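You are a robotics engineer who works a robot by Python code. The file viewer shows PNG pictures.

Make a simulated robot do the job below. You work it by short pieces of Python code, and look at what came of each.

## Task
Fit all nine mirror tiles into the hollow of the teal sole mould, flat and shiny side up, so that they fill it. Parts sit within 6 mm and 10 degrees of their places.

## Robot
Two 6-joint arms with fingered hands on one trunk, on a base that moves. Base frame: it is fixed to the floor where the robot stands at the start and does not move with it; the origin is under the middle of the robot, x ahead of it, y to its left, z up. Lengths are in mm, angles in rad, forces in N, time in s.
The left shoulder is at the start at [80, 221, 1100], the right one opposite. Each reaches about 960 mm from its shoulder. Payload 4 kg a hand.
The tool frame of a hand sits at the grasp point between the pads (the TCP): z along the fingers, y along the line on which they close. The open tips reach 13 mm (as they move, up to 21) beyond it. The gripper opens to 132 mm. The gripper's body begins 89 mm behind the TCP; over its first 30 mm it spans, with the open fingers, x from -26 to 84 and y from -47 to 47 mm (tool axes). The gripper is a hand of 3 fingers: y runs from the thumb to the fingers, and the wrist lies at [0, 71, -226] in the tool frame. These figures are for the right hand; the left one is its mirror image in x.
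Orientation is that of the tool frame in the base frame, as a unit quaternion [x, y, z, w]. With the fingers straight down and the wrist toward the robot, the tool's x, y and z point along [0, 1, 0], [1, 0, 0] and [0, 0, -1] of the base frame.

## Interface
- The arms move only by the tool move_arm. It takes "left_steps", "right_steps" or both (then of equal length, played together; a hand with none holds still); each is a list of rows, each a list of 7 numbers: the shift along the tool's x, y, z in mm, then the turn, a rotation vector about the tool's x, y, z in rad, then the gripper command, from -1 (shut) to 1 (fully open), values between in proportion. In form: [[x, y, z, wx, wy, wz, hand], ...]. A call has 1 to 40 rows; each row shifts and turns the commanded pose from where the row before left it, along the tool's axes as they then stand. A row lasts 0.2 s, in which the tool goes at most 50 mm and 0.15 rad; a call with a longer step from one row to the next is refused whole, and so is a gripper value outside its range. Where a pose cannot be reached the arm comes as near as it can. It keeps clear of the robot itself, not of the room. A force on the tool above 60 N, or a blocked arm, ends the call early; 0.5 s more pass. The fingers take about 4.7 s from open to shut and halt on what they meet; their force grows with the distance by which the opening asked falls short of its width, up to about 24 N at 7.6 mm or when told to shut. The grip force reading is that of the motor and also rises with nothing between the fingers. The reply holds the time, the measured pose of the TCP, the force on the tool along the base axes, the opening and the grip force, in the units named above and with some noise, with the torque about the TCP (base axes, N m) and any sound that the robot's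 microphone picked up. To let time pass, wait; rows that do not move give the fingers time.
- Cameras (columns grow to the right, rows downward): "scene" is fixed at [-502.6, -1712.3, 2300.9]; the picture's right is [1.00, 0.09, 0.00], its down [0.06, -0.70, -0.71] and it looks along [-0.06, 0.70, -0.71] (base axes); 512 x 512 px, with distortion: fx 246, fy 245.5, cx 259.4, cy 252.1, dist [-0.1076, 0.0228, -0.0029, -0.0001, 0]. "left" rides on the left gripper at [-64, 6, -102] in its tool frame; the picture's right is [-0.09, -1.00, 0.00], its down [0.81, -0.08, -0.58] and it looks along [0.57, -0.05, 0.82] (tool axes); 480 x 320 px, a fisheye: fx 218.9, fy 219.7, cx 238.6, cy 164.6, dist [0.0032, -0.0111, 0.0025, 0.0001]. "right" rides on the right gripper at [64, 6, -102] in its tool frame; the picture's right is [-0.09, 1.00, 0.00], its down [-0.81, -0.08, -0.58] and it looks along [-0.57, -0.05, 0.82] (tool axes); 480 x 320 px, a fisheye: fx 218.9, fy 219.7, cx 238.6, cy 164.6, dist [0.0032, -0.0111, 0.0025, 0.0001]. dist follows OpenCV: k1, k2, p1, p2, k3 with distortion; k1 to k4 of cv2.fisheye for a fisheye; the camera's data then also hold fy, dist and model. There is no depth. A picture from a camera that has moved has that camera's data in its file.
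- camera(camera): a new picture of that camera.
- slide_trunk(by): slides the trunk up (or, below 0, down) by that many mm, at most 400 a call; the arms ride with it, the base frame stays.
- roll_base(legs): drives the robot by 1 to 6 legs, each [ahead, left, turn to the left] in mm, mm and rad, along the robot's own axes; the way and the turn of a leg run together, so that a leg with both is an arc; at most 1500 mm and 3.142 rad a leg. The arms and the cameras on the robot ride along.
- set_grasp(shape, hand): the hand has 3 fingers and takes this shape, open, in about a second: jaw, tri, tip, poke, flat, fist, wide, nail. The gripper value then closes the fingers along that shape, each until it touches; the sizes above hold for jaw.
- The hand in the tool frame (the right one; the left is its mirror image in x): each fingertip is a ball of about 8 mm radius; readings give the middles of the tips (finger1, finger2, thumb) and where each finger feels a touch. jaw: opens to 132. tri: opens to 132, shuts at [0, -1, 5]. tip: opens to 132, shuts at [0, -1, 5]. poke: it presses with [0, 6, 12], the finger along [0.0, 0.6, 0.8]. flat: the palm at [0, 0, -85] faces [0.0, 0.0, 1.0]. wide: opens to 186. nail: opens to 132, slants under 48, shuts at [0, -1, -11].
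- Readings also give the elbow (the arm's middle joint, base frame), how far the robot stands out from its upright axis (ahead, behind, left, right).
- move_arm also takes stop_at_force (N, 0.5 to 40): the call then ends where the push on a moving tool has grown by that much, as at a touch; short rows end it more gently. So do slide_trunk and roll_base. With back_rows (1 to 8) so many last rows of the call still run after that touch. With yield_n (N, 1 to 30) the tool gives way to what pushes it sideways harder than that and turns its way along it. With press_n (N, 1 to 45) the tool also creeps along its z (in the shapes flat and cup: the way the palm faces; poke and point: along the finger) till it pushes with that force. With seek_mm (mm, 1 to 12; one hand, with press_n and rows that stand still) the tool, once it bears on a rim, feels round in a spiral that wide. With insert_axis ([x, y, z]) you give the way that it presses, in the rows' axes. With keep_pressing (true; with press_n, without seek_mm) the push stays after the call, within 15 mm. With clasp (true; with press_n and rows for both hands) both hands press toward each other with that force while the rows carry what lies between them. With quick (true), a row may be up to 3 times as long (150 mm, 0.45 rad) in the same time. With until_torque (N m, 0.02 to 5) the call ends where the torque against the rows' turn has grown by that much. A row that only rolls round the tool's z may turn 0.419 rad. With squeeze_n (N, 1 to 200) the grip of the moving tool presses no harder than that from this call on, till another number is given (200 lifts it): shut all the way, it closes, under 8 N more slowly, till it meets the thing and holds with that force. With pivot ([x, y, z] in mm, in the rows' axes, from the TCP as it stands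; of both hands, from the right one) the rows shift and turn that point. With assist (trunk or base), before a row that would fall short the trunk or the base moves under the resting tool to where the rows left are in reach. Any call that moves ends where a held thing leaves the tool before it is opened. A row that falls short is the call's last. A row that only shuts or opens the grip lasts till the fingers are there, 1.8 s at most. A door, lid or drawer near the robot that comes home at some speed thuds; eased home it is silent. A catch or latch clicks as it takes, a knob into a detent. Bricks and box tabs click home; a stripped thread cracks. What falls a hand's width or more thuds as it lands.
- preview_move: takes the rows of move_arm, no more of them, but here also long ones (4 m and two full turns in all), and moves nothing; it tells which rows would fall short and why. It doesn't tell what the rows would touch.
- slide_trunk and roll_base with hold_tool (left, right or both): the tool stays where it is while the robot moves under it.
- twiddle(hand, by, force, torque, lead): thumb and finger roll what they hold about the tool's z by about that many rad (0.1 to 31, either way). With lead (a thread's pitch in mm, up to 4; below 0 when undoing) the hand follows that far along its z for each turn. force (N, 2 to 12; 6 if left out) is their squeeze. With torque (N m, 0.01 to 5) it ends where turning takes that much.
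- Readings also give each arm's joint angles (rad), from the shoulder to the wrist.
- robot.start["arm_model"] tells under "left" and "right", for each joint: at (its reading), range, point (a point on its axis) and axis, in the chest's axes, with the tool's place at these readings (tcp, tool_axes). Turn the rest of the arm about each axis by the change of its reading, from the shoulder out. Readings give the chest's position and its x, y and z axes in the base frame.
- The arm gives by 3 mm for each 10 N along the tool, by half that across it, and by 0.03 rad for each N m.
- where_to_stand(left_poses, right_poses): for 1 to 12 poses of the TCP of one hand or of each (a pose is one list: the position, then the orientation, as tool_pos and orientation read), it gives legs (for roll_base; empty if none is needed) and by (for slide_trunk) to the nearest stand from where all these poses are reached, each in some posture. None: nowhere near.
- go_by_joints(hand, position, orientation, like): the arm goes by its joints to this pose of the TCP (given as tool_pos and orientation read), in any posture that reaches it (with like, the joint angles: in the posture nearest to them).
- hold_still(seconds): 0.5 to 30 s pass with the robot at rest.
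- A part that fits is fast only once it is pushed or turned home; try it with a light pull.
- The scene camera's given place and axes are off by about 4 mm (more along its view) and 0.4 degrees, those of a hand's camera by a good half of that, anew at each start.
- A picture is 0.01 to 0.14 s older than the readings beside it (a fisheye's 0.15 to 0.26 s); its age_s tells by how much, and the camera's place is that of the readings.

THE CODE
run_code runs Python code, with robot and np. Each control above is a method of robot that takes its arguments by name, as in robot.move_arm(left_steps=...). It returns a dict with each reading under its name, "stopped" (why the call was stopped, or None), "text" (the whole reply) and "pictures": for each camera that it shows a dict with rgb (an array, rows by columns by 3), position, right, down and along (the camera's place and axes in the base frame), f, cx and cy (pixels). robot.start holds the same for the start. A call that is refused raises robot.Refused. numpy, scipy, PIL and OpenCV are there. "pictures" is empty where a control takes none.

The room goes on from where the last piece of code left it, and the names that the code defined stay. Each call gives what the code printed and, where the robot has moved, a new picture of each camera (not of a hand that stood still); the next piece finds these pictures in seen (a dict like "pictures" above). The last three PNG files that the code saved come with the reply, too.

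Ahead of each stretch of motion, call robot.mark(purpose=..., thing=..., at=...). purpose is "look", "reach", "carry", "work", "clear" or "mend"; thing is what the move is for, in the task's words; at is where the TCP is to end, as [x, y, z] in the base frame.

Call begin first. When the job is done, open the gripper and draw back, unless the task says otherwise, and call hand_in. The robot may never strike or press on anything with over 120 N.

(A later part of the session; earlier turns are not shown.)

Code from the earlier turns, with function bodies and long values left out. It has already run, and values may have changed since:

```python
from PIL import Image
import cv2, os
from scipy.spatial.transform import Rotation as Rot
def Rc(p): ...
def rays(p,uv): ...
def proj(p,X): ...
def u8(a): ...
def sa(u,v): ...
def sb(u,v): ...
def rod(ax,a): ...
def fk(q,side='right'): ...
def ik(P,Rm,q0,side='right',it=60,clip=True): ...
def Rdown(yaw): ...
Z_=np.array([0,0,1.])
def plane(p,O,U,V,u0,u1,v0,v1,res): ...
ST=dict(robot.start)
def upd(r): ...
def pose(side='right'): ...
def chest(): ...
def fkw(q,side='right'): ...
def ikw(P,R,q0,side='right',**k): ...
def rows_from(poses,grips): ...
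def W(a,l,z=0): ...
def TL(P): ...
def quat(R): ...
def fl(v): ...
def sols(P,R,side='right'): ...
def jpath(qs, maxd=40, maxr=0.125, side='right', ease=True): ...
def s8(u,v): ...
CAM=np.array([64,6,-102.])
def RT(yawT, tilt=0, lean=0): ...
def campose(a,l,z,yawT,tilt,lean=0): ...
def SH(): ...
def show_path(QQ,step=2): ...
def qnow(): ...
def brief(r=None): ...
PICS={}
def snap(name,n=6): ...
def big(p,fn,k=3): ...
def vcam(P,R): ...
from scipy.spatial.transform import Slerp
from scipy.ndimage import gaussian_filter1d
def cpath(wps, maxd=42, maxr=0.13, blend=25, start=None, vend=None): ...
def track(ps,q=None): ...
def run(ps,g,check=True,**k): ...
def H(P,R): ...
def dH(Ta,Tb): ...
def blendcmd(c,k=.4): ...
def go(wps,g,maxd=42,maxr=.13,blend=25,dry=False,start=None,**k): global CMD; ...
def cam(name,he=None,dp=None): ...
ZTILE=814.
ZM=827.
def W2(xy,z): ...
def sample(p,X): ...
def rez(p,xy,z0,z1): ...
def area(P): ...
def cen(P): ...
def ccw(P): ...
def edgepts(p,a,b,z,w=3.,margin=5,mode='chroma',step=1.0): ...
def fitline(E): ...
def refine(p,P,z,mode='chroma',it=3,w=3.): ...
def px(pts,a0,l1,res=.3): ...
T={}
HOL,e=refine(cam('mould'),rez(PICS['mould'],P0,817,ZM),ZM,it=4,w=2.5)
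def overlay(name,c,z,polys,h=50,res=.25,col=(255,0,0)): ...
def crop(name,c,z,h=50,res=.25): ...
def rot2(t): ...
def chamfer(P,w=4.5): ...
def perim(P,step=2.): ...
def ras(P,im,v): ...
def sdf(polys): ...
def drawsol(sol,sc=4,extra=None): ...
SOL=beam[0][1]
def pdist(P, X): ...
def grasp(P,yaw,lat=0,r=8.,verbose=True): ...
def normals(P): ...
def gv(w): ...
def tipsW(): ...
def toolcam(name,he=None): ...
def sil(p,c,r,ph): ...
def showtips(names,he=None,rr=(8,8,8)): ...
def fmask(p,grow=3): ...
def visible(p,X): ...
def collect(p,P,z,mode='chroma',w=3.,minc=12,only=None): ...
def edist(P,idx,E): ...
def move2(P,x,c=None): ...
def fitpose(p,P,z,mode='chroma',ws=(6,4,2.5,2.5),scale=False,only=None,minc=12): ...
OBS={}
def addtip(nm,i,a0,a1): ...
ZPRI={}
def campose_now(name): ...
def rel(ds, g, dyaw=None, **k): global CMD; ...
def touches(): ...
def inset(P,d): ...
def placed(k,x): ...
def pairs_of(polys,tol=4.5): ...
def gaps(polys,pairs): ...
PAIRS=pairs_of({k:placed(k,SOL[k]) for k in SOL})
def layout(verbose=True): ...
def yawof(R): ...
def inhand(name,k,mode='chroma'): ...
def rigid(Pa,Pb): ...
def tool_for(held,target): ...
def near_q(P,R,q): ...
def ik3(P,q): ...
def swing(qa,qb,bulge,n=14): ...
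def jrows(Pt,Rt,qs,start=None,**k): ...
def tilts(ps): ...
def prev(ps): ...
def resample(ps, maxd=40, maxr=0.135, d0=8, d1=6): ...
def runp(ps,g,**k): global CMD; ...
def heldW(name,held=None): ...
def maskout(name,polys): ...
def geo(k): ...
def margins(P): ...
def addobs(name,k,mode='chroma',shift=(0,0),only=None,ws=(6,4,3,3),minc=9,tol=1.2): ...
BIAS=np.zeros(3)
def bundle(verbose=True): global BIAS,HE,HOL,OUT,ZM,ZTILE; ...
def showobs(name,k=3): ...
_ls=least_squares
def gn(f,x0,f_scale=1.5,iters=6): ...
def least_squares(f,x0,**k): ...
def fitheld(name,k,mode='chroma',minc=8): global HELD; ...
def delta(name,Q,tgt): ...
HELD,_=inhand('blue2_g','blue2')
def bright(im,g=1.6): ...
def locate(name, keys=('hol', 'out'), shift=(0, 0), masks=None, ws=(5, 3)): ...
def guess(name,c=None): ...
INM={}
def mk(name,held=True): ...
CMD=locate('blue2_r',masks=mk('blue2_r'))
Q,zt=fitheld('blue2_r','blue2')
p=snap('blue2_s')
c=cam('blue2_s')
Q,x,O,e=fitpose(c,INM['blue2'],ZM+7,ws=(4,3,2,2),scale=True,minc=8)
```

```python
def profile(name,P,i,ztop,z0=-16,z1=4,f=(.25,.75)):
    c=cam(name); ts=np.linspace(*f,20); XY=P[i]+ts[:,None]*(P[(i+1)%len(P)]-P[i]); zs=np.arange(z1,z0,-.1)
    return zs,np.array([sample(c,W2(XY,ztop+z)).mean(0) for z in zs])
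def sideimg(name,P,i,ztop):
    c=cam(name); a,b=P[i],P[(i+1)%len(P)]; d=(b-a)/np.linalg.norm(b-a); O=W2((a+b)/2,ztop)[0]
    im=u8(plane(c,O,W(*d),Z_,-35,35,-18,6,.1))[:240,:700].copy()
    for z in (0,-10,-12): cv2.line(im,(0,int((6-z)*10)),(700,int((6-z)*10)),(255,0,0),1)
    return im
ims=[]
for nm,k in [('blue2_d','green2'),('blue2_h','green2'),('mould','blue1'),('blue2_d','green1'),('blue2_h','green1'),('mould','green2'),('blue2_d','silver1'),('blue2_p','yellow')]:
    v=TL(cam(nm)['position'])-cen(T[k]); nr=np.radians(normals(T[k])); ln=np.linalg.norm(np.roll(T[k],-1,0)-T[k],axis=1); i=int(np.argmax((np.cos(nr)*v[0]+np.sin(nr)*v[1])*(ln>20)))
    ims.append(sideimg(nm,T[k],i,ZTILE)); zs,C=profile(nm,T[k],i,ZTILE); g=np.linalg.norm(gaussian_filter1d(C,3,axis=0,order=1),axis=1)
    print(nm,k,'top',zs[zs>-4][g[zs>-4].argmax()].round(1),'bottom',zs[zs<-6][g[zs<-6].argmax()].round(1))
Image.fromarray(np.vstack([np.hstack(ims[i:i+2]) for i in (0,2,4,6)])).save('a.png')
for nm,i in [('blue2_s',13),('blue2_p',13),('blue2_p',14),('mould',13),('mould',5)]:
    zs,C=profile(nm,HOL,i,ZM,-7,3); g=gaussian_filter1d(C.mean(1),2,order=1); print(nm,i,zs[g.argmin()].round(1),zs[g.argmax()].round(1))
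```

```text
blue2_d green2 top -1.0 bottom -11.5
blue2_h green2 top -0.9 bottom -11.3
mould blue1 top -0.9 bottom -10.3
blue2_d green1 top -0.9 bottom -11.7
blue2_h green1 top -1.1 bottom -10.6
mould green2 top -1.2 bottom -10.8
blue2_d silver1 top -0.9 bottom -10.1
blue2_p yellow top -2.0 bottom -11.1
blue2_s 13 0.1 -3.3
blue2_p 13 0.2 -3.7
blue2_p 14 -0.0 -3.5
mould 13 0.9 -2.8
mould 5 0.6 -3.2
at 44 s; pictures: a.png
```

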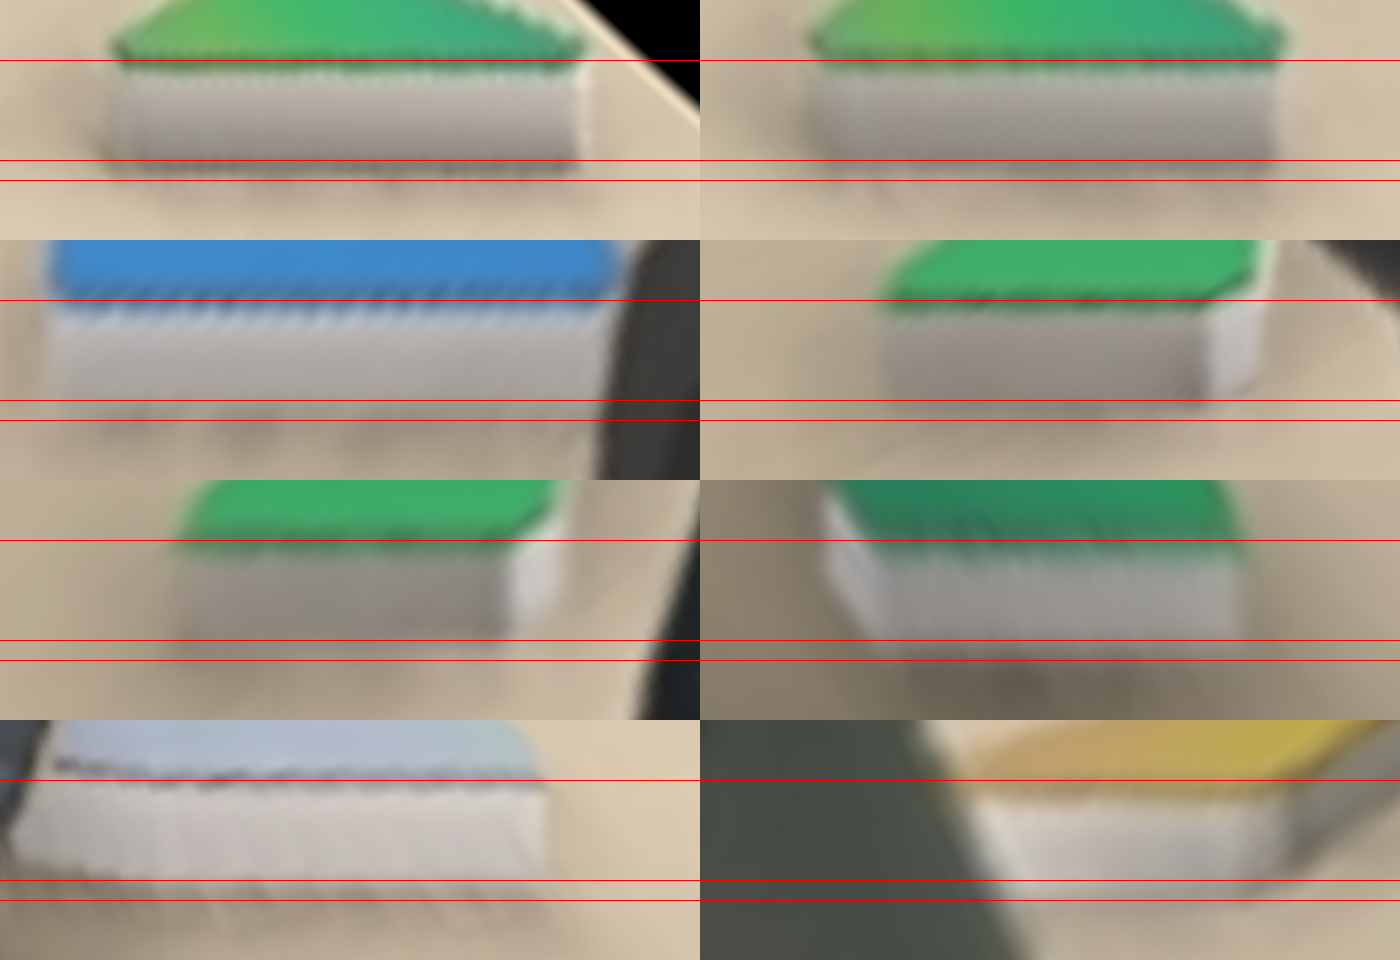

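```python
for nm,k,i in [('near','green2',1),('blue2_h','green2',0),('blue2_h','green2',1),('blue2_h','green2',2),('blue2_d','blue2',1),('blue2_d','blue2',3)]:
    P=T[k]; a,b=P[i],P[(i+1)%len(P)]; d=(b-a)/np.linalg.norm(b-a); nn=np.array([d[1],-d[0]]); o=[]
    for mode in('chroma','rgb'):
      for off,w in[(0,3),(1,3),(-1,3),(0,6)]:
        E,vn=edgepts(cam(nm),a+off*nn,b+off*nn,ZTILE,w,7,mode); e=(E-a)@nn; o.append('%.2f(%.2f)'%(np.median(e),e.std()))
    print(nm,k,i,round(normals(P)[i]),o)
P=T['green2']; i=int(np.argmax(np.sin(np.radians(normals(P))))); zs,C=profile('blue2_h',P,i,ZTILE,-4,4); print(np.c_[zs,C][::4])
```

```text
near green2 1 110 ['-0.10(0.07)', '-0.10(0.07)', '-0.10(0.06)', '-0.10(0.07)', '0.50(0.24)', '0.50(0.24)', '0.50(0.21)', '0.55(0.25)']
blue2_h green2 0 -19 ['0.10(0.21)', '0.10(0.20)', '0.10(0.20)', '0.10(0.21)', '0.30(0.28)', '0.30(0.28)', '0.30(0.26)', '0.30(0.27)']
blue2_h green2 1 110 ['0.00(0.12)', '0.00(0.11)', '0.00(0.11)', '-0.00(0.12)', '1.40(0.11)', '1.40(0.12)', '1.00(0.06)', '1.40(0.12)']
blue2_h green2 2 -124 ['-0.20(0.23)', '-0.10(0.20)', '-0.20(0.22)', '-0.20(0.23)', '0.30(0.62)', '0.30(0.61)', '0.20(0.55)', '0.30(0.61)']
blue2_d blue2 1 -6 ['0.00(0.06)', '0.00(0.06)', '0.00(0.06)', '0.00(0.06)', '0.00(0.08)', '0.00(0.08)', '-0.00(0.08)', '0.00(0.10)']
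blue2_d blue2 3 -161 ['0.00(0.03)', '0.00(0.03)', '0.00(0.03)', '0.00(0.03)', '0.20(0.07)', '0.20(0.05)', '0.20(0.07)', '0.20(0.05)']
[[  4.    68.03 175.85 107.6 ]
 [  3.6   69.14 175.59 107.69]
 [  3.2   70.87 175.26 108.05]
 [  2.8   73.31 174.75 108.69]
 [  2.4   76.16 173.59 109.21]
 [  2.    78.64 170.84 108.79]
 [  1.6   79.82 165.51 106.51]
 [  1.2   79.54 157.45 102.24]
 [  0.8   79.16 148.2   97.45]
 [  0.4   81.5  140.88  95.14]
 [ -0.    89.41 138.72  98.35]
 [ -0.4  103.66 143.   108.09]
 [ -0.8  122.09 152.   122.42]
 [ -1.2  140.6  162.01 137.38]
 [ -1.6  155.28 169.37 149.11]
 [ -2.   164.37 172.43 155.87]
 [ -2.4  168.46 171.8  158.22]
 [ -2.8  169.34 169.15 157.87]
 [ -3.2  168.69 166.02 156.44]
 [ -3.6  167.44 163.12 154.75]]
at 44 s; pictures: none, as the robot has not moved
```

```python
TH=10.8; UP=7.4
for k in('hol','out'): OBS.pop(('blue2_r',k),None); OBS.pop(('blue2_q',k),None)
ZPRI['m']=(7,824.3,.3)
bundle(False); layout(False)
CMD=campose_now('blue2_s'); print(TL(CMD[0]),CMD[0][2])
def fitin(name,k,mode='chroma',P0=None,ws=(3,2,2,2),minc=8,only=None,store=True):
    c=cam(name); c['mask']=fmask(c,0); P0=INM[k] if P0 is None else P0
    th,t=rigid(T[k],P0); P0=T[k]@rot2(th).T+t
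    Qs,xs,O,e=fitpose(c,P0,ZM+UP,mode,ws=ws,scale=True,minc=minc,only=only)
    Q,x,O,e=fitpose(c,P0,ZM+UP,mode,ws=ws,minc=minc,only=only); N_=placed(k,SOL[k])
    print(k,'off its place',cen(Q)-cen(N_),round(np.degrees(rigid(N_,Q)[0]),2),'deg; scale %.3f'%xs[3],np.bincount(O[:,0].astype(int)),round(e,2))
    if store: INM[k]=Q
    return Q
Q=fitin('blue2_s','blue2',P0=placed('blue2',SOL['blue2']))
def showgaps(extra={}):
    pl={**INM,**extra}; pr=[p for p in PAIRS if p[0] in pl and (p[2]=='hol' or p[2] in pl)]
    print('; '.join('%s/%s%s %s'%(p[0],p[2],p[3] if p[2]=='hol' else '',g.round(1)) for p,g in zip(pr,gaps(pl,pr))))
showgaps()
print(normals(T['green1'])); yaw=normals(T['green1'])[2]
for lat in (2,3.5,5): tcp,wd,balls,_=grasp(T['green1'],yaw,lat)
tcp,wd,balls,_=grasp(T['green1'],yaw,3.5)
def plan_swing(Pt,Rt,sign,bulge,lift=35,above=25,d0=8,d1=6,show=True):
    qa=near_q(CMD[0]+[0,0,lift],CMD[1],qnow()); qc=[q for q in sols(Pt,Rt) if q[5]*sign>0][0]; qb=near_q(Pt+[0,0,above],Rt,qc)
    ps,QQ=jrows(Pt,Rt,swing(qa,qb,bulge)+[qc],maxd=8,maxr=.03); ps=resample(ps,d0=d0,d1=d1)
    if show: show_path(QQ,8); print(max(tilts(ps)),len(ps),prev(ps))
    return ps
ps=plan_swing(W(*tcp,842),RT(yaw),1,(80,-75,70))
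```

```text
HE [ 0.75 -1.63 -0.35 -0.82 -3.3  -2.07] Z [812.33 824.21   7.75   8.56  -0.05   0.05  -0.29] sd [0.4  0.46 0.57 1.43 1.44 2.21 0.53 0.3  0.35 0.34 0.08 0.11 0.15]
gaps [0.87 0.66] rms 0.2332439649442291
[ 564.98 -383.6 ] 837.7039736375724
blue2 off its place [-0.1   1.69] -0.73 deg; scale 0.004 [18 16 21  8] 0.1
blue2/hol7 [1.8 1.2]; blue2/hol6 [2.6 2.5]
[-102.32   14.3   110.06 -131.73]
tcp [ 846.65 -112.65] yaw 110.1 width 34.0 finger diff 0.0 angles [ 0.  0. 32.] to corner [5.5 6.4 7.1]
tcp [ 845.08 -112.72] yaw 110.1 width 33.0 finger diff 0.0 angles [ 0.  0. 32.] to corner [4.  7.9 8.9]
tcp [ 843.5  -112.79] yaw 110.1 width 32.1 finger diff 0.0 angles [ 0.  0. 32.] to corner [2.5 9.4 8.2]
tcp [ 845.08 -112.72] yaw 110.1 width 33.0 finger diff 0.0 angles [ 0.  0. 32.] to corner [4.  7.9 8.9]
tcp [ 564. -383.] 839 elb [388. -58.] 1032 wr [ 492. -384.] 1064 [ 1.83  0.11  0.    1.67  0.67 -1.54  1.94]
tcp [ 577. -383.] 875 elb [387. -51.] 1030 wr [ 492. -372.] 1096 [ 1.82  0.09  0.    1.78  0.7  -1.54  1.98]
tcp [ 613. -380.] 891 elb [377. -18.] 1026 wr [ 488. -338.] 1087 [ 1.8  -0.    0.    1.86  0.83 -1.33  1.91]
tcp [ 655. -376.] 907 elb [368.   9.] 1024 wr [ 497. -307.] 1069 [ 1.75 -0.08  0.    1.89  0.98 -1.08  1.83]
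tcp [ 701. -367.] 924 elb [358.  29.] 1024 wr [ 520. -275.] 1045 [ 1.64 -0.14  0.    1.88  1.16 -0.79  1.74]
tcp [ 749. -349.] 937 elb [348.  37.] 1025 wr [ 561. -233.] 1023 [ 1.47 -0.17  0.    1.85  1.38 -0.42  1.63]
tcp [ 792. -317.] 941 elb [343.  33.] 1025 wr [ 615. -178.] 1014 [ 1.22 -0.17  0.    1.82  1.64  0.01  1.49]
tcp [ 820. -272.] 931 elb [352.  22.] 1024 wr [ 664. -121.] 1026 [ 0.99 -0.14  0.    1.83  1.89  0.42  1.36]
tcp [ 834. -226.] 915 elb [373.  14.] 1024 wr [703. -81.] 1049 [ 0.84 -0.08  0.    1.83  2.1   0.76  1.26]
tcp [ 840. -182.] 897 elb [404.   8.] 1026 wr [739. -57.] 1070 [0.76 0.01 0.   1.8  2.28 1.05 1.17]
tcp [ 843. -145.] 880 elb [442.   4.] 1032 wr [778. -48.] 1085 [0.72 0.11 0.   1.73 2.42 1.28 1.09]
tcp [ 845. -113.] 866 elb [483.  -0.] 1043 wr [821. -46.] 1091 [0.7  0.22 0.   1.6  2.53 1.47 1.04]
tcp [ 845. -113.] 842 elb [481.   0.] 1043 wr [821. -46.] 1068 [0.7  0.22 0.   1.54 2.53 1.41 1.08]
54 25 every row is in reach
at 44 s; pictures: scene
```

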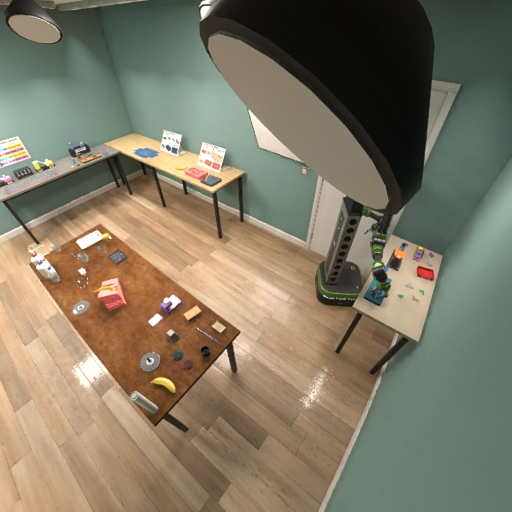

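```python
tcp,wd,balls,_=grasp(T['green1'],yaw,2.5)
ps=plan_swing(W(*tcp,840),RT(yaw),1,(80,-75,70),show=False)
robot.mark(purpose='reach',thing='green toe mirror tile',at=fl(W(*tcp,816)))
runp(ps,[gv(33)]*2+[gv(wd+16)]*(len(ps)-3))
def hover(k,mode='chroma',ws=(5,3,2.5,2.5),minc=9):
    # picture from just above the tile: new outline and place of the tile, seen from the hand
    global CMD
    nm=k+'_h'; p=snap(nm); guess(nm); c=cam(nm)
    Q,x,O,e=fitpose(c,T[k],ZTILE,mode,ws=ws,scale=True,minc=minc); print('seen',x*[1,1,1,100],np.bincount(O[:,0].astype(int)),round(e,2))
    Image.fromarray(overlay(nm,cen(Q),ZTILE,[Q],h=50,res=.125)).save('b.png'); return Q
Q=hover('green1'); big(PICS['green1_h'],'a.png',2)
```

```text
tcp [ 846.13 -112.68] yaw 110.1 width 33.7 finger diff 0.0 angles [ 0.  0. 32.] to corner [5.  6.9 7.7]
t 47.4 stop None tcp [ 787.5 -317.1] 940.6 yaw 143.0 z [ 36.6 -28.7] F [-0.5, 0.7, -0.9] open 50.0 grip 0.1 q [ 1.24 -0.18  0.    1.83  1.5  -0.02  1.64]
  dev (array([ -58.63, -204.42,  100.6 ]), array([-780.28, -560.02,  523.77]))
seen [0. 0. 0. 0.] [] 0.0
at 47 s; pictures: scene, right, b.png, a.png
```

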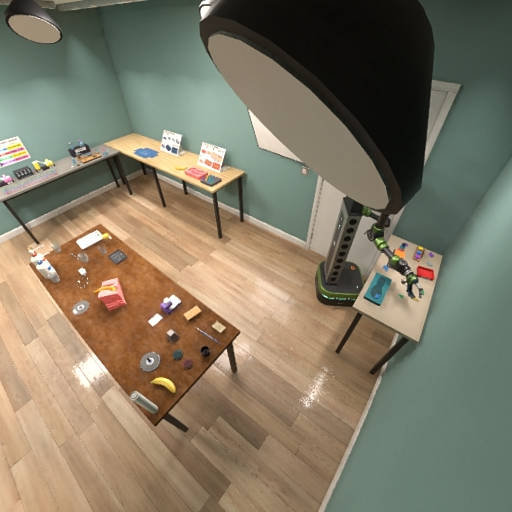

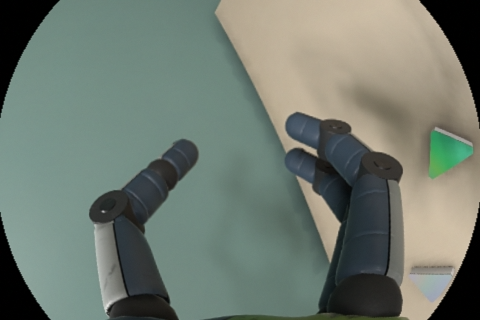

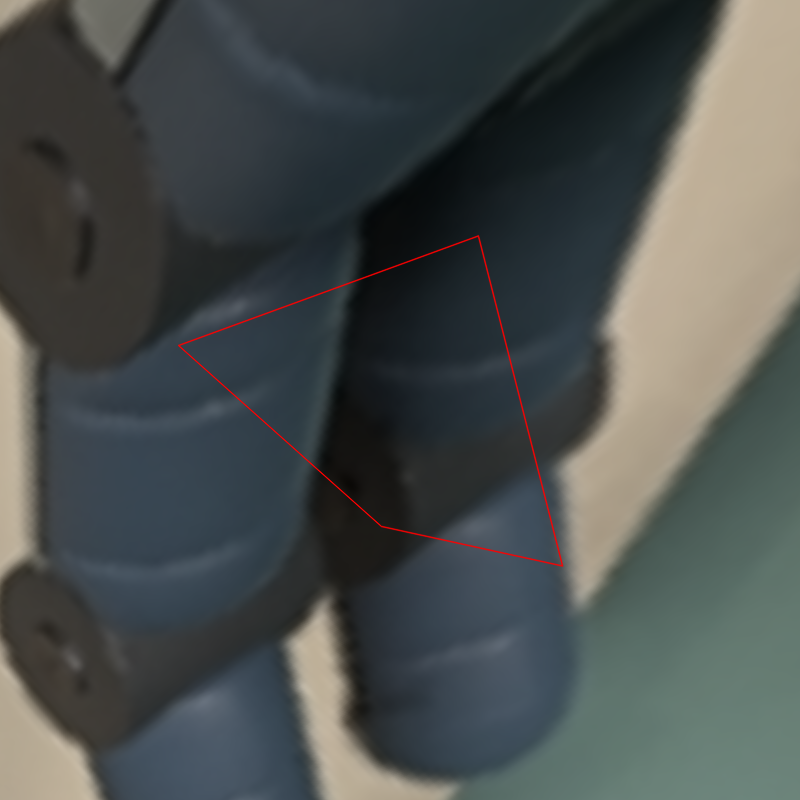

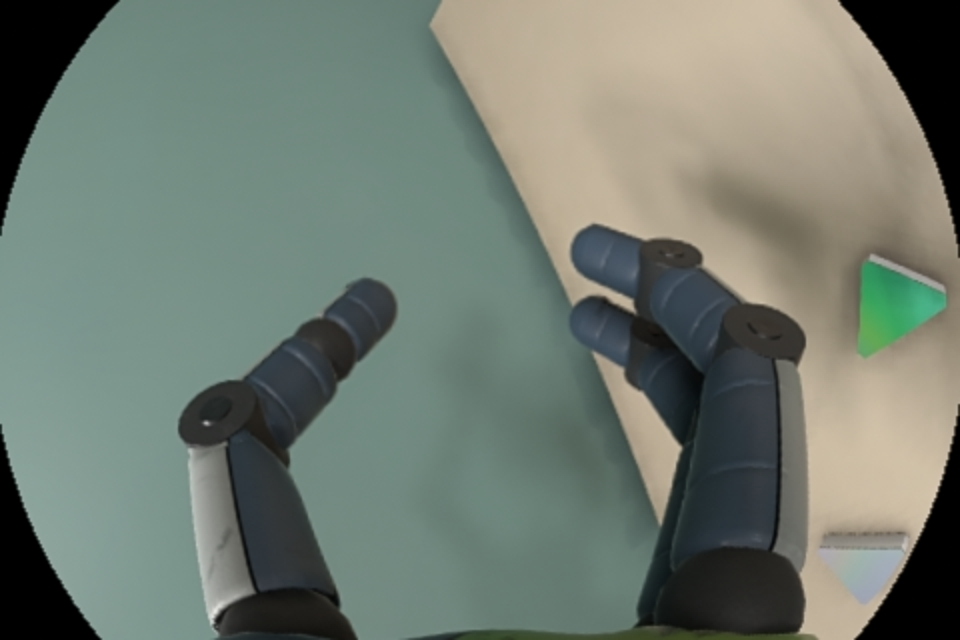

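```python
print(ST['text'])
```

```text
t: 47.4
left_tool_pos: [482.4, 246.2, 662.0]
left_orientation: [0.919, 0.391, -0.045, 0.012]
left_force: [0.0, -0.6, 0.2]
left_ft_torque: [0.0, -0.03, 0.0]
left_opening: 132.0
left_grip_force: 0.0
left_shape: jaw
left_fingertips: [[-11.6, 74.4, 4.6], [11.8, 74.4, 5.0], [-0.4, -75.3, 4.5]]
left_joint angles: [-0.218, -0.295, 0.0, 1.541, -0.302, -1.894, -0.588]
left_elbow: [245.3, 277.7, 1032.7]
right_tool_pos: [498.6, -687.1, 940.6]
right_orientation: [-0.158, 0.875, -0.45, 0.076]
right_force: [-0.5, 0.7, -0.9]
right_ft_torque: [-0.01, 0.0, -0.01]
right_opening: 50.0
right_grip_force: 0.1
right_shape: jaw
right_fingertips: [[11.1, 33.1, 5.3], [-12.0, 32.6, 5.0], [1.1, -34.4, 3.3]]
right_joint angles: [1.237, -0.183, 0.0, 1.833, 1.499, -0.017, 1.635]
right_elbow: [308.0, -151.0, 1025.1]
right hand out of reach, approached as far as the arm can: row 13 (row 13: the arm can't take that pose from this posture; short by 24.0 mm and 0.105 rad)
right joints allow a turn about the tool's z of: [2.618, -6.283]
trunk travel left (down, up): [-653.0, 187.0]
robot x, y, heading: [237.9, 38.7, -0.001]
stands out: [377.0, 290.0, 305.0, 765.0]
chest position: [238.3, 39.5, 1401.1]
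chest axes: [[1.0, 0.0035, -0.0006], [-0.0035, 1.0, 0.0005], [0.0006, -0.0005, 1.0]]
at 47 s; pictures: none, as the robot has not moved
```

```python
Pt,Rt=W(*tcp,845),RT(yaw); qc=[q for q in sols(Pt,Rt) if q[5]>0][0]
ps_,QQ=jpath([qnow(),qc]); show_path(QQ,1)
HP2=np.array([[20,42,13],[-20,42,13],[0,-43,13],[0,-75,-40],[20,75,-40],[84,0,-102]])
mx=max(TL(p_+HP2@R_.T)[:,0].max() for p_,R_ in ps_); mz=min((p_+HP2@R_.T)[:,2].min() for p_,R_ in ps_); print(mx,mz)
_run=run
def run(ps,g,check=True,**k):
    r=_run(ps,g,check,**k)
    bad=[l for l in r['text'].split('\n') if 'out of reach' in l or 'short' in l]
    if bad:
        global CMD; CMD=pose(); raise Exception(bad)
    return r
if mx<915 and mz>825:
    robot.mark(purpose='reach',thing='green toe mirror tile',at=fl(W(*tcp,816)))
    r=upd(robot.go_by_joints(hand='right',position=fl(Pt),orientation=quat(Rt),like=fl(qc))); brief(); CMD=(Pt,Rt)
    Q=hover('green1'); big(PICS['green1_h'],'a.png',2)
```

```text
tcp [ 787. -317.] 942 elb [341.  35.] 1026 wr [ 610. -179.] 1015 [ 1.24 -0.18  0.    1.83  1.5  -0.02  1.64]
tcp [ 792. -320.] 944 elb [344.  32.] 1025 wr [ 617. -178.] 1016 [ 1.22 -0.17  0.    1.82  1.53  0.03  1.62]
tcp [ 802. -325.] 946 elb [354.  24.] 1025 wr [ 635. -174.] 1018 [ 1.18 -0.14  0.    1.8   1.61  0.14  1.57]
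tcp [ 815. -327.] 943 elb [367.  15.] 1024 wr [ 660. -166.] 1022 [ 1.12 -0.09  0.    1.77  1.73  0.31  1.51]
tcp [ 826. -322.] 934 elb [382.   7.] 1025 wr [ 685. -156.] 1027 [ 1.06 -0.05  0.    1.74  1.84  0.46  1.45]
tcp [ 835. -310.] 921 elb [396.   1.] 1026 wr [ 708. -145.] 1032 [ 1.   -0.01  0.    1.71  1.95  0.61  1.39]
tcp [ 843. -292.] 905 elb [410.  -3.] 1028 wr [ 729. -132.] 1037 [0.95 0.03 0.   1.68 2.05 0.75 1.34]
tcp [ 848. -269.] 890 elb [424.  -5.] 1030 wr [ 748. -119.] 1043 [0.9  0.07 0.   1.65 2.14 0.88 1.29]
tcp [ 852. -242.] 875 elb [437.  -6.] 1032 wr [ 766. -105.] 1048 [0.86 0.1  0.   1.63 2.22 1.   1.24]
tcp [ 854. -212.] 864 elb [449.  -6.] 1035 wr [782. -91.] 1054 [0.82 0.13 0.   1.6  2.31 1.11 1.19]
tcp [ 853. -180.] 854 elb [461.  -4.] 1037 wr [796. -76.] 1059 [0.77 0.16 0.   1.58 2.38 1.22 1.15]
tcp [ 851. -146.] 848 elb [472.  -3.] 1040 wr [810. -61.] 1065 [0.74 0.19 0.   1.56 2.46 1.32 1.11]
tcp [ 848. -123.] 846 elb [479.  -1.] 1042 wr [818. -51.] 1069 [0.71 0.21 0.   1.55 2.51 1.39 1.08]
tcp [ 846. -113.] 845 elb [482.   0.] 1043 wr [822. -46.] 1071 [0.7  0.22 0.   1.54 2.53 1.42 1.07]
tcp [ 846. -113.] 845 elb [482.   0.] 1043 wr [822. -46.] 1071 [0.7  0.22 0.   1.54 2.53 1.42 1.07]
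871.9614642919257 829.843758483604
t 50.5 stop None tcp [ 846.51 -112.34] 846.4 yaw 110.2 z [-0.1 -0.1] F [1.0, -0.2, 0.4] open 49.9 grip 0.1 q [0.7  0.21 0.   1.55 2.53 1.42 1.06]
seen [-1.46 -0.63  0.03  0.21] [ 9 20 18 16] 0.01
at 50 s; pictures: scene, right, b.png, a.png
```

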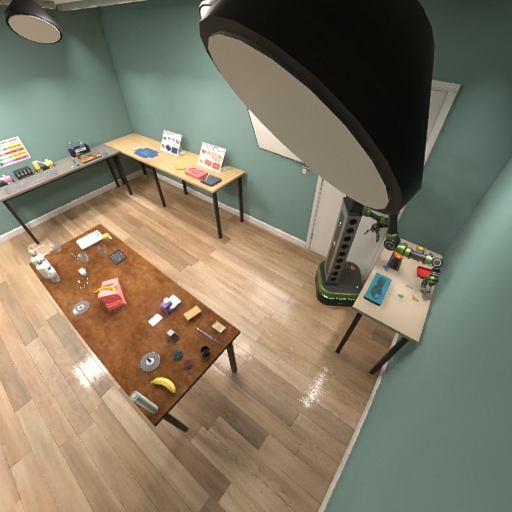

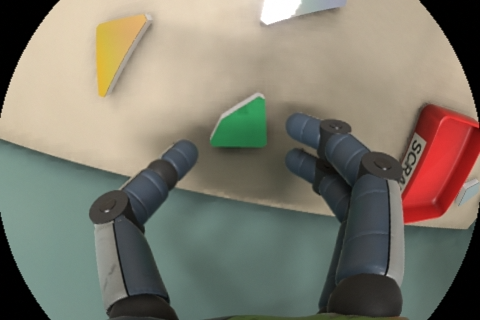

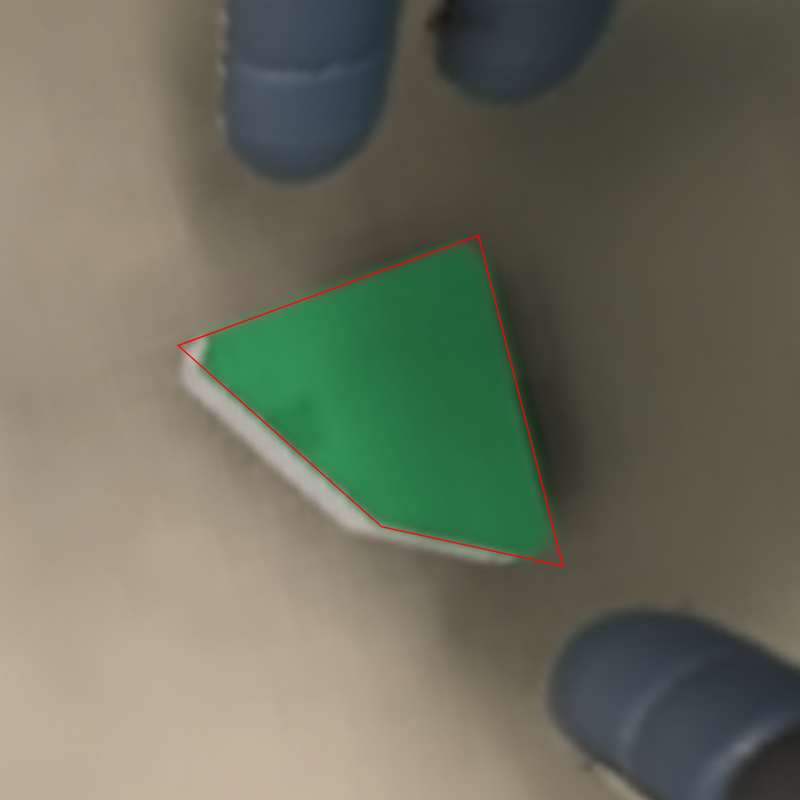

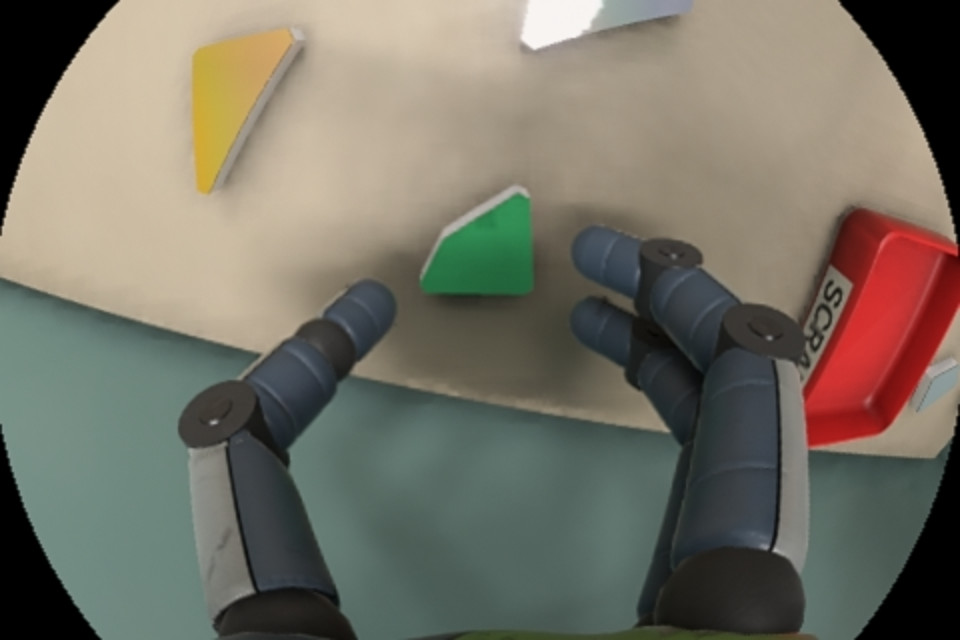

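```python
ZC=campose_now('blue2_d')[0][2]; print('contact z',ZC, 'rim contact',campose_now('blue2_s')[0][2])
ZRIM=campose_now('blue2_s')[0][2]
def descend_grip(k,tcp,yaw,wd,dz=.9,pre=16,sq=6,mode='chroma',Rg=None):
    global CMD,HELD
    Rg=RT(yaw) if Rg is None else Rg; z0=CMD[0][2]; z1=ZC+dz; ps=[CMD]
    sl=Slerp([0,1],Rot.from_matrix([CMD[1],Rg]))
    for u,v in [(.15,.35),(.42,.8),(.68,1),(.87,1),(.96,1),(1,1),(1,1),(1,1),(1,1)]:
        P=CMD[0]+(W(*tcp,z1)-CMD[0])*np.array([v,v,u]); ps.append((P,sl(v).as_matrix()))
    r=run(ps,[gv(wd+pre)]*6+[gv(wd+pre-6),-1,-1],squeeze_n=sq); CMD=ps[-1]; touches()
    nm=k+'_g'; p=snap(nm,4); guess(nm); big(p,'a.png',2)
    HELD=(W2(T[k],ZTILE)-CMD[0])@CMD[1]; Q,zt=fitheld(nm,k,mode)
    Image.fromarray(overlay(nm,cen(Q),zt,[Q],h=45,res=.125)).save('b.png')
CMD=locate('green1_h',('green1','yellow'))
descend_grip('green1',tcp,yaw,wd)
```

```text
contact z 814.7050845419379 rim contact 837.7039736375724
located [ 847.73 -111.97] 844.86 110.18 dp [ 1.23 -0.34 -1.54 -1.29  0.82  0.24] med 0.12 {'green1': 63, 'yellow': 86}
t 53.8 stop None tcp [ 844.38 -113.09] 816.4 yaw 110.2 z [-0.1 -0.1] F [-0.6, -0.4, 0.3] open 29.4 grip 5.7 q [0.7  0.21 0.   1.48 2.52 1.36 1.11]
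{'right_touch': [[11.6, 13.5, 4.8], [-12.7, 16.4, 5.0], [-3.0, -18.0, 6.3]]} [[12.6, 19.7, 5.4], [-12.4, 22.2, 5.5], [-0.3, -23.7, 4.1]] [-0.01, 0.01, -0.04]
held shift [ 1.16 -0.41  6.08] [ 9 20  8 16] 0.10523553207941339
at 54 s; pictures: scene, right, a.png, b.png
```

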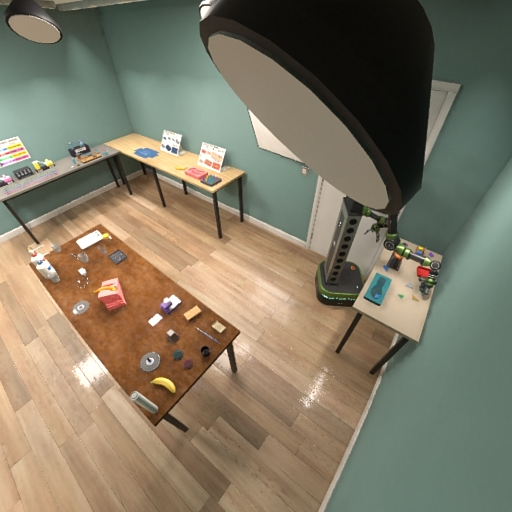

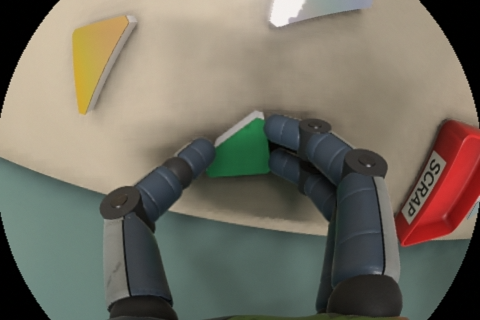

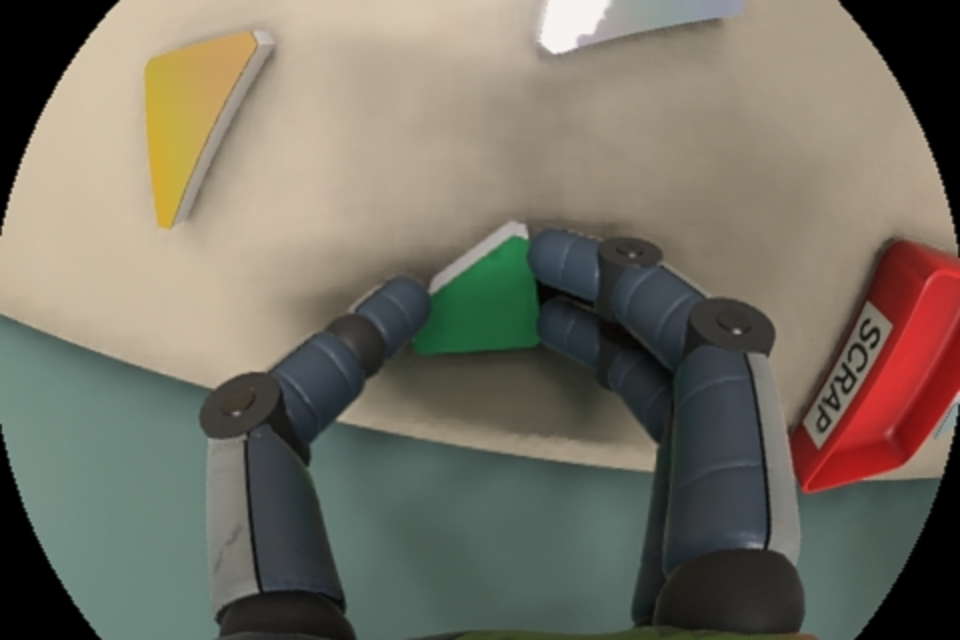

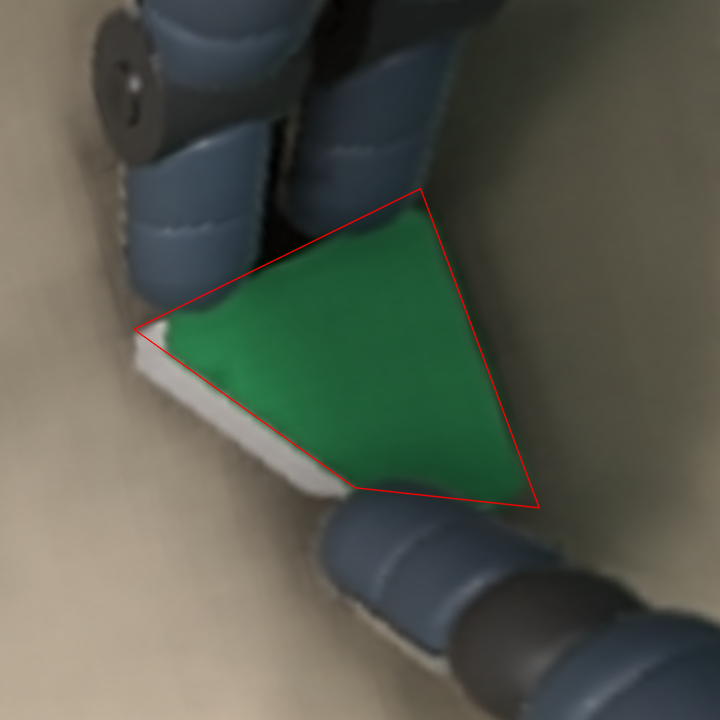

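```python
def best_target(k,gdes=1.2,wbig=.25):
    N_=placed(k,SOL[k]); pr=[p for p in PAIRS if k in(p[0],p[2]) and all(m in INM or m in(k,'hol') for m in(p[0],p[2]))]
    def f(x):
        g=gaps({**INM,k:move2(N_,x)},pr).ravel()-gdes; return np.r_[np.where(g<0,g,g*wbig),x*[.08,.08,.1]]
    x=_ls(f,np.zeros(3)).x; P=move2(N_,x); print('target offset',x,'gaps',[(p[2] if p[0]==k else p[0],g.round(1)) for p,g in zip(pr,gaps({**INM,k:P},pr))]); return P
def over(k,suffix='_p',mode='chroma',refit=(),gdes=1.2,modes={}):
    global CMD,TG
    nm=k+suffix; p=snap(nm); guess(nm); big(p,'a.png',2); CMD=locate(nm,masks=mk(nm))
    Q,zt=fitheld(nm,k,mode)
    for m in refit: fitin(nm,m,modes.get(m,'chroma'),held=(Q,zt))
    TG=best_target(k,gdes); d,th=delta(nm,Q,TG); print('bottom over rim',round(zt-TH-ZM,1)); 
    Image.fromarray(np.hstack([bright(overlay(nm,cen(Q),ZM,[HOL,chamfer(Q)],h=55,res=.2)),bright(overlay(nm,cen(Q),ZM+UP,list(INM.values()),h=55,res=.2),1.3),bright(overlay(nm,cen(Q),zt,[Q],h=55,res=.2),1.3)])).save('b.png')
    return d,th
def fitin(name,k,mode='chroma',P0=None,ws=(3,2,2,2),minc=8,only=None,store=True,held=None):
    c=cam(name); m=fmask(c,0)
    if held:
        P=inset(chamfer(held[0]),-1.5); uv=proj(c,np.vstack([W2(perim(P),held[1]),W2(perim(P),held[1]-TH)])); cv2.fillConvexPoly(m,cv2.convexHull(uv.round().astype(np.int32)),0)
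    c['mask']=m; P0=INM[k] if P0 is None else P0
    th,t=rigid(T[k],P0); P0=T[k]@rot2(th).T+t
    Qs,xs,O,e=fitpose(c,P0,ZM+UP,mode,ws=ws,scale=True,minc=minc,only=only)
    Q,x,O,e=fitpose(c,P0,ZM+UP,mode,ws=ws,minc=minc,only=only); N_=placed(k,SOL[k])
    print(k,'off its place',cen(Q)-cen(N_),round(np.degrees(rigid(N_,Q)[0]),2),'deg; scale %.3f'%xs[3],np.bincount(O[:,0].astype(int)),round(e,2))
    if store: INM[k]=Q
    return Q
def carry_path(Pt,Rt,lift=45,above=25,via=(),maxd=42,maxr=.135,d0=8,d1=6):
    ps=cpath([(CMD[0]+[0,0,lift],CMD[1])]+list(via)+[(Pt+[0,0,above],Rt),(Pt,Rt)],maxd=6,maxr=.02,blend=18,start=CMD); return resample(ps,maxd,maxr,d0,d1)
TG=best_target('green1'); tp,yp=tool_for(HELD,TG); print(tp,yp)
ps=carry_path(W(*tp,850),RT(yp)); QQ,e=track(ps); show_path(QQ); print(e)
robot.mark(purpose='carry',thing='green toe mirror tile',at=fl(W(*tp,838)))
runp(ps,-1); CMD=ps[-1]; touches()
d,th=over('green1',refit=['blue2'])
```

```text
target offset [-0.6   1.17 -0.48] gaps [('blue2', array([1.2, 1.2])), ('hol', array([1.6, 1.6])), ('hol', array([1.3, 1.1]))]
[ 532.29 -384.29] 92.11009802663158
tcp [ 846. -113.] 816 elb [481.   0.] 1042 wr [822. -46.] 1041 [0.7  0.21 0.   1.47 2.52 1.35 1.12]
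tcp [ 846. -113.] 837 elb [482.   0.] 1042 wr [822. -46.] 1063 [0.7  0.21 0.   1.53 2.53 1.4  1.08]
tcp [ 810. -144.] 862 elb [456.  -4.] 1035 wr [788. -77.] 1088 [0.78 0.15 0.   1.69 2.55 1.46 0.99]
tcp [ 751. -195.] 865 elb [418.  -4.] 1028 wr [ 733. -127.] 1091 [0.93 0.05 0.   1.82 2.59 1.43 0.9 ]
tcp [ 692. -246.] 868 elb [391.   0.] 1025 wr [ 678. -177.] 1093 [ 1.12 -0.02  0.    1.91  2.64  1.39  0.79]
tcp [ 633. -297.] 870 elb [379.   4.] 1024 wr [ 623. -227.] 1096 [ 1.32 -0.06  0.    1.95  2.71  1.34  0.66]
tcp [ 574. -348.] 873 elb [378.  -1.] 1024 wr [ 569. -277.] 1099 [ 1.53 -0.05  0.    1.95  2.8   1.29  0.52]
tcp [ 533. -384.] 866 elb [380. -11.] 1025 wr [ 530. -313.] 1092 [ 1.67 -0.02  0.    1.9   2.86  1.24  0.43]
tcp [ 532. -384.] 850 elb [378.  -9.] 1024 wr [ 530. -314.] 1076 [ 1.67 -0.03  0.    1.86  2.85  1.19  0.44]
tcp [ 532. -384.] 850 elb [378.  -9.] 1024 wr [ 530. -314.] 1076 [ 1.67 -0.03  0.    1.86  2.85  1.19  0.44]
0.04834661516772779
t 58.0 stop None tcp [ 530.52 -385.05] 850.7 yaw 91.8 z [0.1 0.1] F [0.0, -0.4, 0.8] open 29.4 grip 6.3 q [ 1.68 -0.03  0.    1.86  2.85  1.2   0.44]
  dev (array([-1.77, -0.76,  0.7 ]), array([ 2.5 , -1.32, -4.87]))
{'right_touch': [[11.0, 14.0, 4.6], [-11.8, 16.2, 5.4], [-2.2, -18.4, 5.1]]} [[12.6, 19.7, 5.4], [-12.4, 22.2, 5.5], [-0.3, -23.7, 4.1]] [0.0, -0.04, 0.01]
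located [ 531.8  -384.91] 849.73 91.88 dp [ 1.16 -0.56 -0.97  0.99 -1.34  0.89] med 0.23 {'hol': 204, 'out': 112}
held shift [ 0.17 -0.58 -0.21] [ 9 20 11 16] 0.10378138002693227
blue2 off its place [0.5  0.96] -0.48 deg; scale -0.001 [18 11  0  4] 0.1
target offset [-0.02  0.48 -0.22] gaps [('blue2', array([1.2, 1.2])), ('hol', array([1.2, 1.3])), ('hol', array([1.2, 1.2]))]
shift [0.9  0.46] turn 0.69
bottom over rim 11.4
at 58 s; pictures: scene, right, a.png, b.png
```

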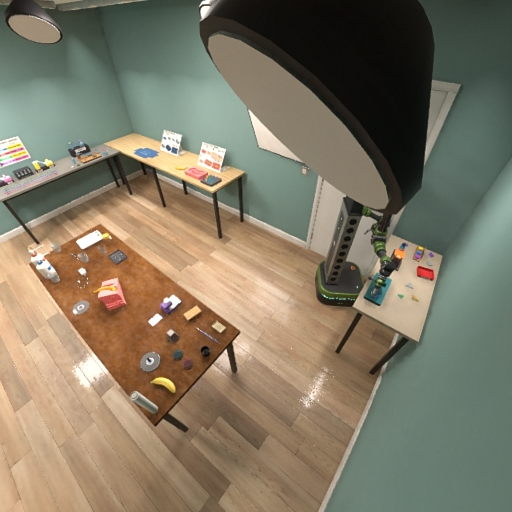

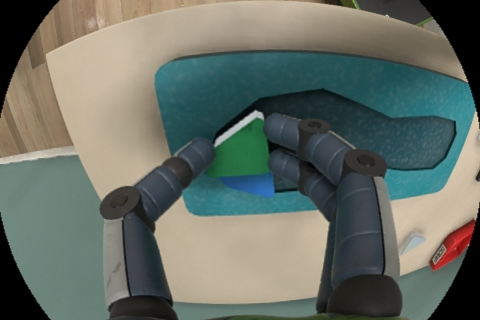

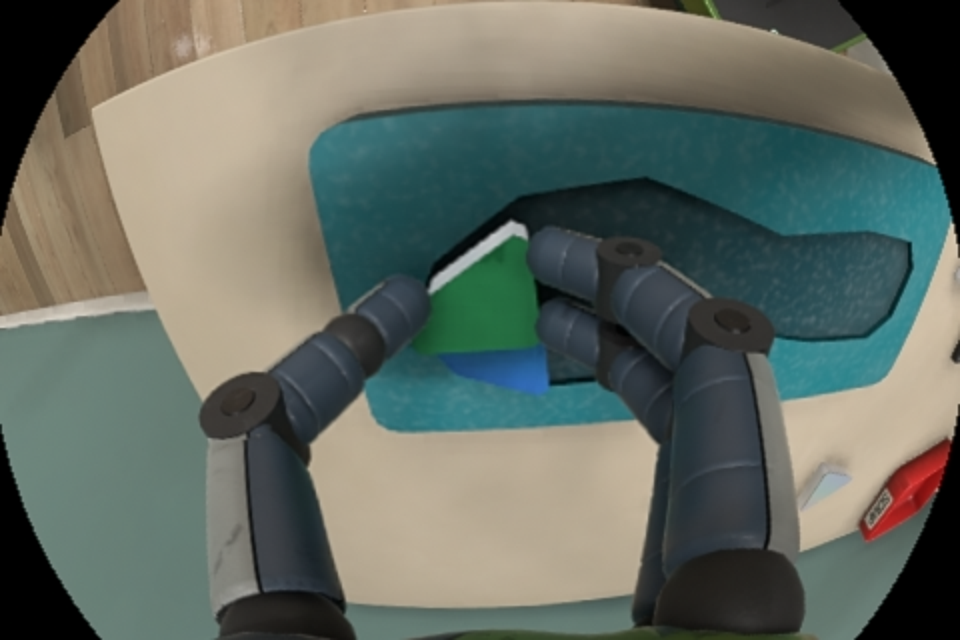

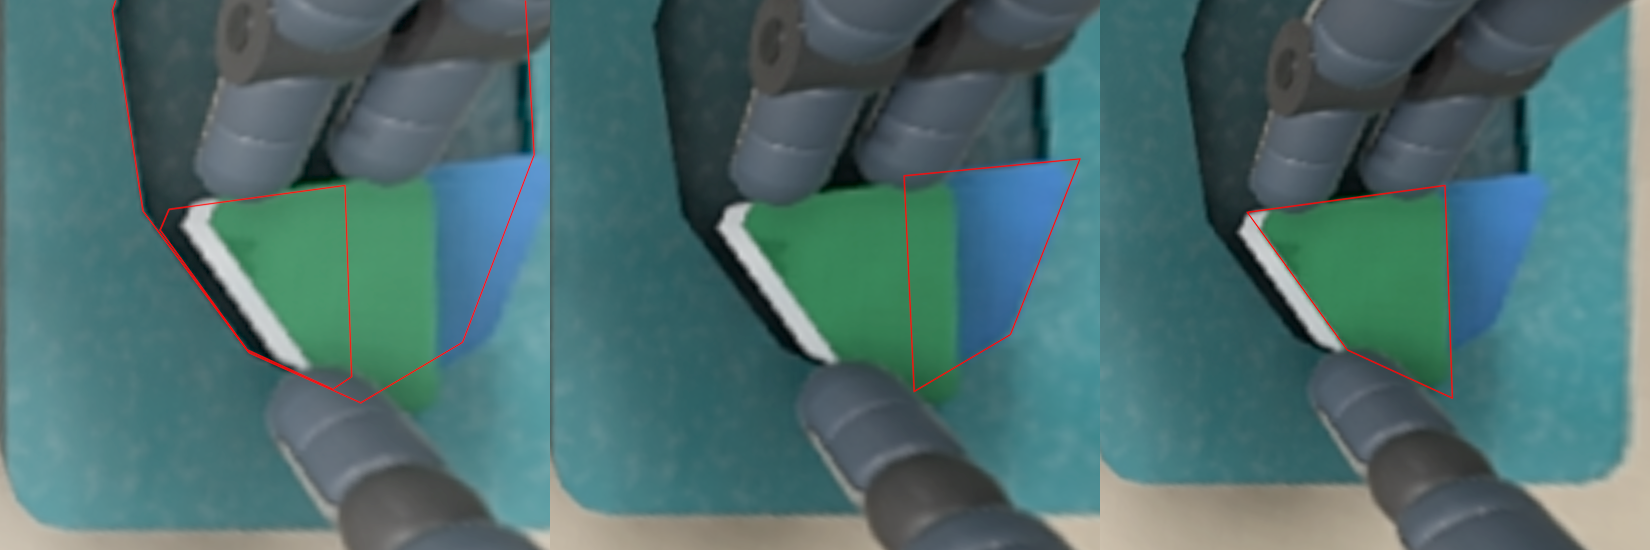

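```python
ZPRI['m']=(7,823.7,.2); UP=8.3
OBS.pop(('blue2_p','hol')); OBS.pop(('blue2_p','out'))
bundle(); layout(False)
ZC=campose_now('blue2_d')[0][2]; ZRIM=campose_now('blue2_s')[0][2]; print(ZC,ZRIM)
CMD=campose_now('green1_p'); Q,zt=fitheld('green1_p','green1')
Qa=fitin('blue2_s','blue2'); Qb=fitin('green1_p','blue2',held=(Q,zt)); INM['blue2']=(Qa+Qb)/2
TG=best_target('green1',1.1); d,th=delta('green1_p',Q,TG)
def lower(d,th,ztarget,g=-1,sf=3.0):
    global CMD
    dz=ztarget-CMD[0][2]; c0=CMD
    fr=[.12,.16,.22,.22,.16,.08,.04]; fx=[.6,.4,0,0,0,0,0]
    r=rel([(d[0]*u,d[1]*u,dz*v) for u,v in zip(fx,fr)],g,dyaw=[th*u for u in fx],stop_at_force=sf)
    if r['stopped']: CMD=(c0[0]+W(*d,pose()[0][2]-c0[0][2]),Rot.from_euler('z',th,degrees=True).as_matrix()@c0[1])
    return r
if np.abs(d).max()<2:
    lower(d,th,ZRIM+.3); touches(); d,th=over('green1','_q',refit=[],gdes=1.1)
```

```text
HE [ 0.51 -1.46  0.05 -1.6  -1.87 -0.47] Z [812.4  823.69   7.76   8.83  -0.07   0.05  -0.55] sd [0.39 0.43 0.53 1.29 1.47 1.94 0.52 0.2  0.33 0.35 0.06 0.12 0.15]
near blue2 0.11/-0.20; near blue1 0.11/-0.01; near green1 0.11/-0.08; near yellow 0.07/-0.09; near green2 0.09/-0.01; far purple1 0.11/0.00; far silver2 0.11/-0.00; mould hol 0.14/0.03; mould blue1 0.15/0.03; mould green2 0.08/-0.05; mould blue2 0.24/0.02; blue2_h blue2 0.07/0.01; blue2_h green1 0.10/-0.02; blue2_h green2 0.21/0.11; blue2_d blue2 0.05/0.04; blue2_d green1 0.16/0.06; blue2_d yellow 0.21/0.28; mould out 0.18/-0.07; blue2_s hol 0.22/0.00; blue2_s out 0.21/-0.00; green1_h green1 0.06/0.02; green1_h yellow 0.05/-0.01; green1_p hol 0.15/-0.05; green1_p out 0.25/0.06; 
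blue2_d [-0.01  0.32] [-0.28 -0.29 -0.38  0.17]
blue2_h [-0.36 -1.59] [ 1.   -0.43  1.52 -1.86]
blue2_s [ 0.31 -0.21] [0.49 0.38 0.71 2.64]
far [0. 0.] [ 0.    0.   -0.01  0.  ]
green1_h [0.57 0.11] [-1.06 -0.43  0.17  0.16]
green1_p [0.41 0.52] [-0.53 -0.   -0.27  0.77]
mould [-0.89 -0.65] [ 0.11  1.06 -0.66 -0.26]
near [-0.37  1.39] [ 0.21  0.17 -1.18 -2.6 ]
gaps [0.92 0.69] rms 0.22021350378407076
815.3195727649523 837.9862194297509
held shift [-0.31  0.23 -0.31] [ 9 20 11 16] 0.10176032345672503
blue2 off its place [-0.11  1.05] -0.62 deg; scale -0.002 [18 16 21  7] 0.1
blue2 off its place [-0.34  0.84] -0.4 deg; scale -0.006 [18 11  0  4] 0.09
target offset [-0.65  1.04 -0.23] gaps [('blue2', array([1. , 1.1])), ('hol', array([1.6, 1.5])), ('hol', array([1.1, 1. ]))]
shift [0.86 0.92] turn 0.85
t 59.6 stop None tcp [ 531.06 -381.4 ] 837.8 yaw 92.4 z [0. 0.] F [0.2, -0.6, 2.0] open 29.4 grip 6.0 q [ 1.68 -0.04  0.    1.83  2.85  1.16  0.44]
{'right_touch': [[11.0, 14.7, 5.1], [-11.3, 15.9, 4.9], [-2.4, -20.8, 7.6]]} [[12.6, 19.7, 5.4], [-12.4, 22.2, 5.5], [-0.3, -23.7, 4.1]] [-0.02, 0.02, 0.0]
located [ 531.18 -382.36] 838.41 92.47 dp [-0.41 -0.87  0.61  2.17 -1.49  0.48] med 0.17 {'hol': 200, 'out': 109}
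held shift [ 0.06 -0.08 -0.51] [ 9 20 12 16] 0.19184164810621854
target offset [-0.65  1.04 -0.23] gaps [('blue2', array([1. , 1.1])), ('hol', array([1.6, 1.5])), ('hol', array([1.1, 1. ]))]
shift [ 0.55 -1.2 ] turn 0.76
bottom over rim 0.6
at 60 s; pictures: scene, right, a.png, b.png
```

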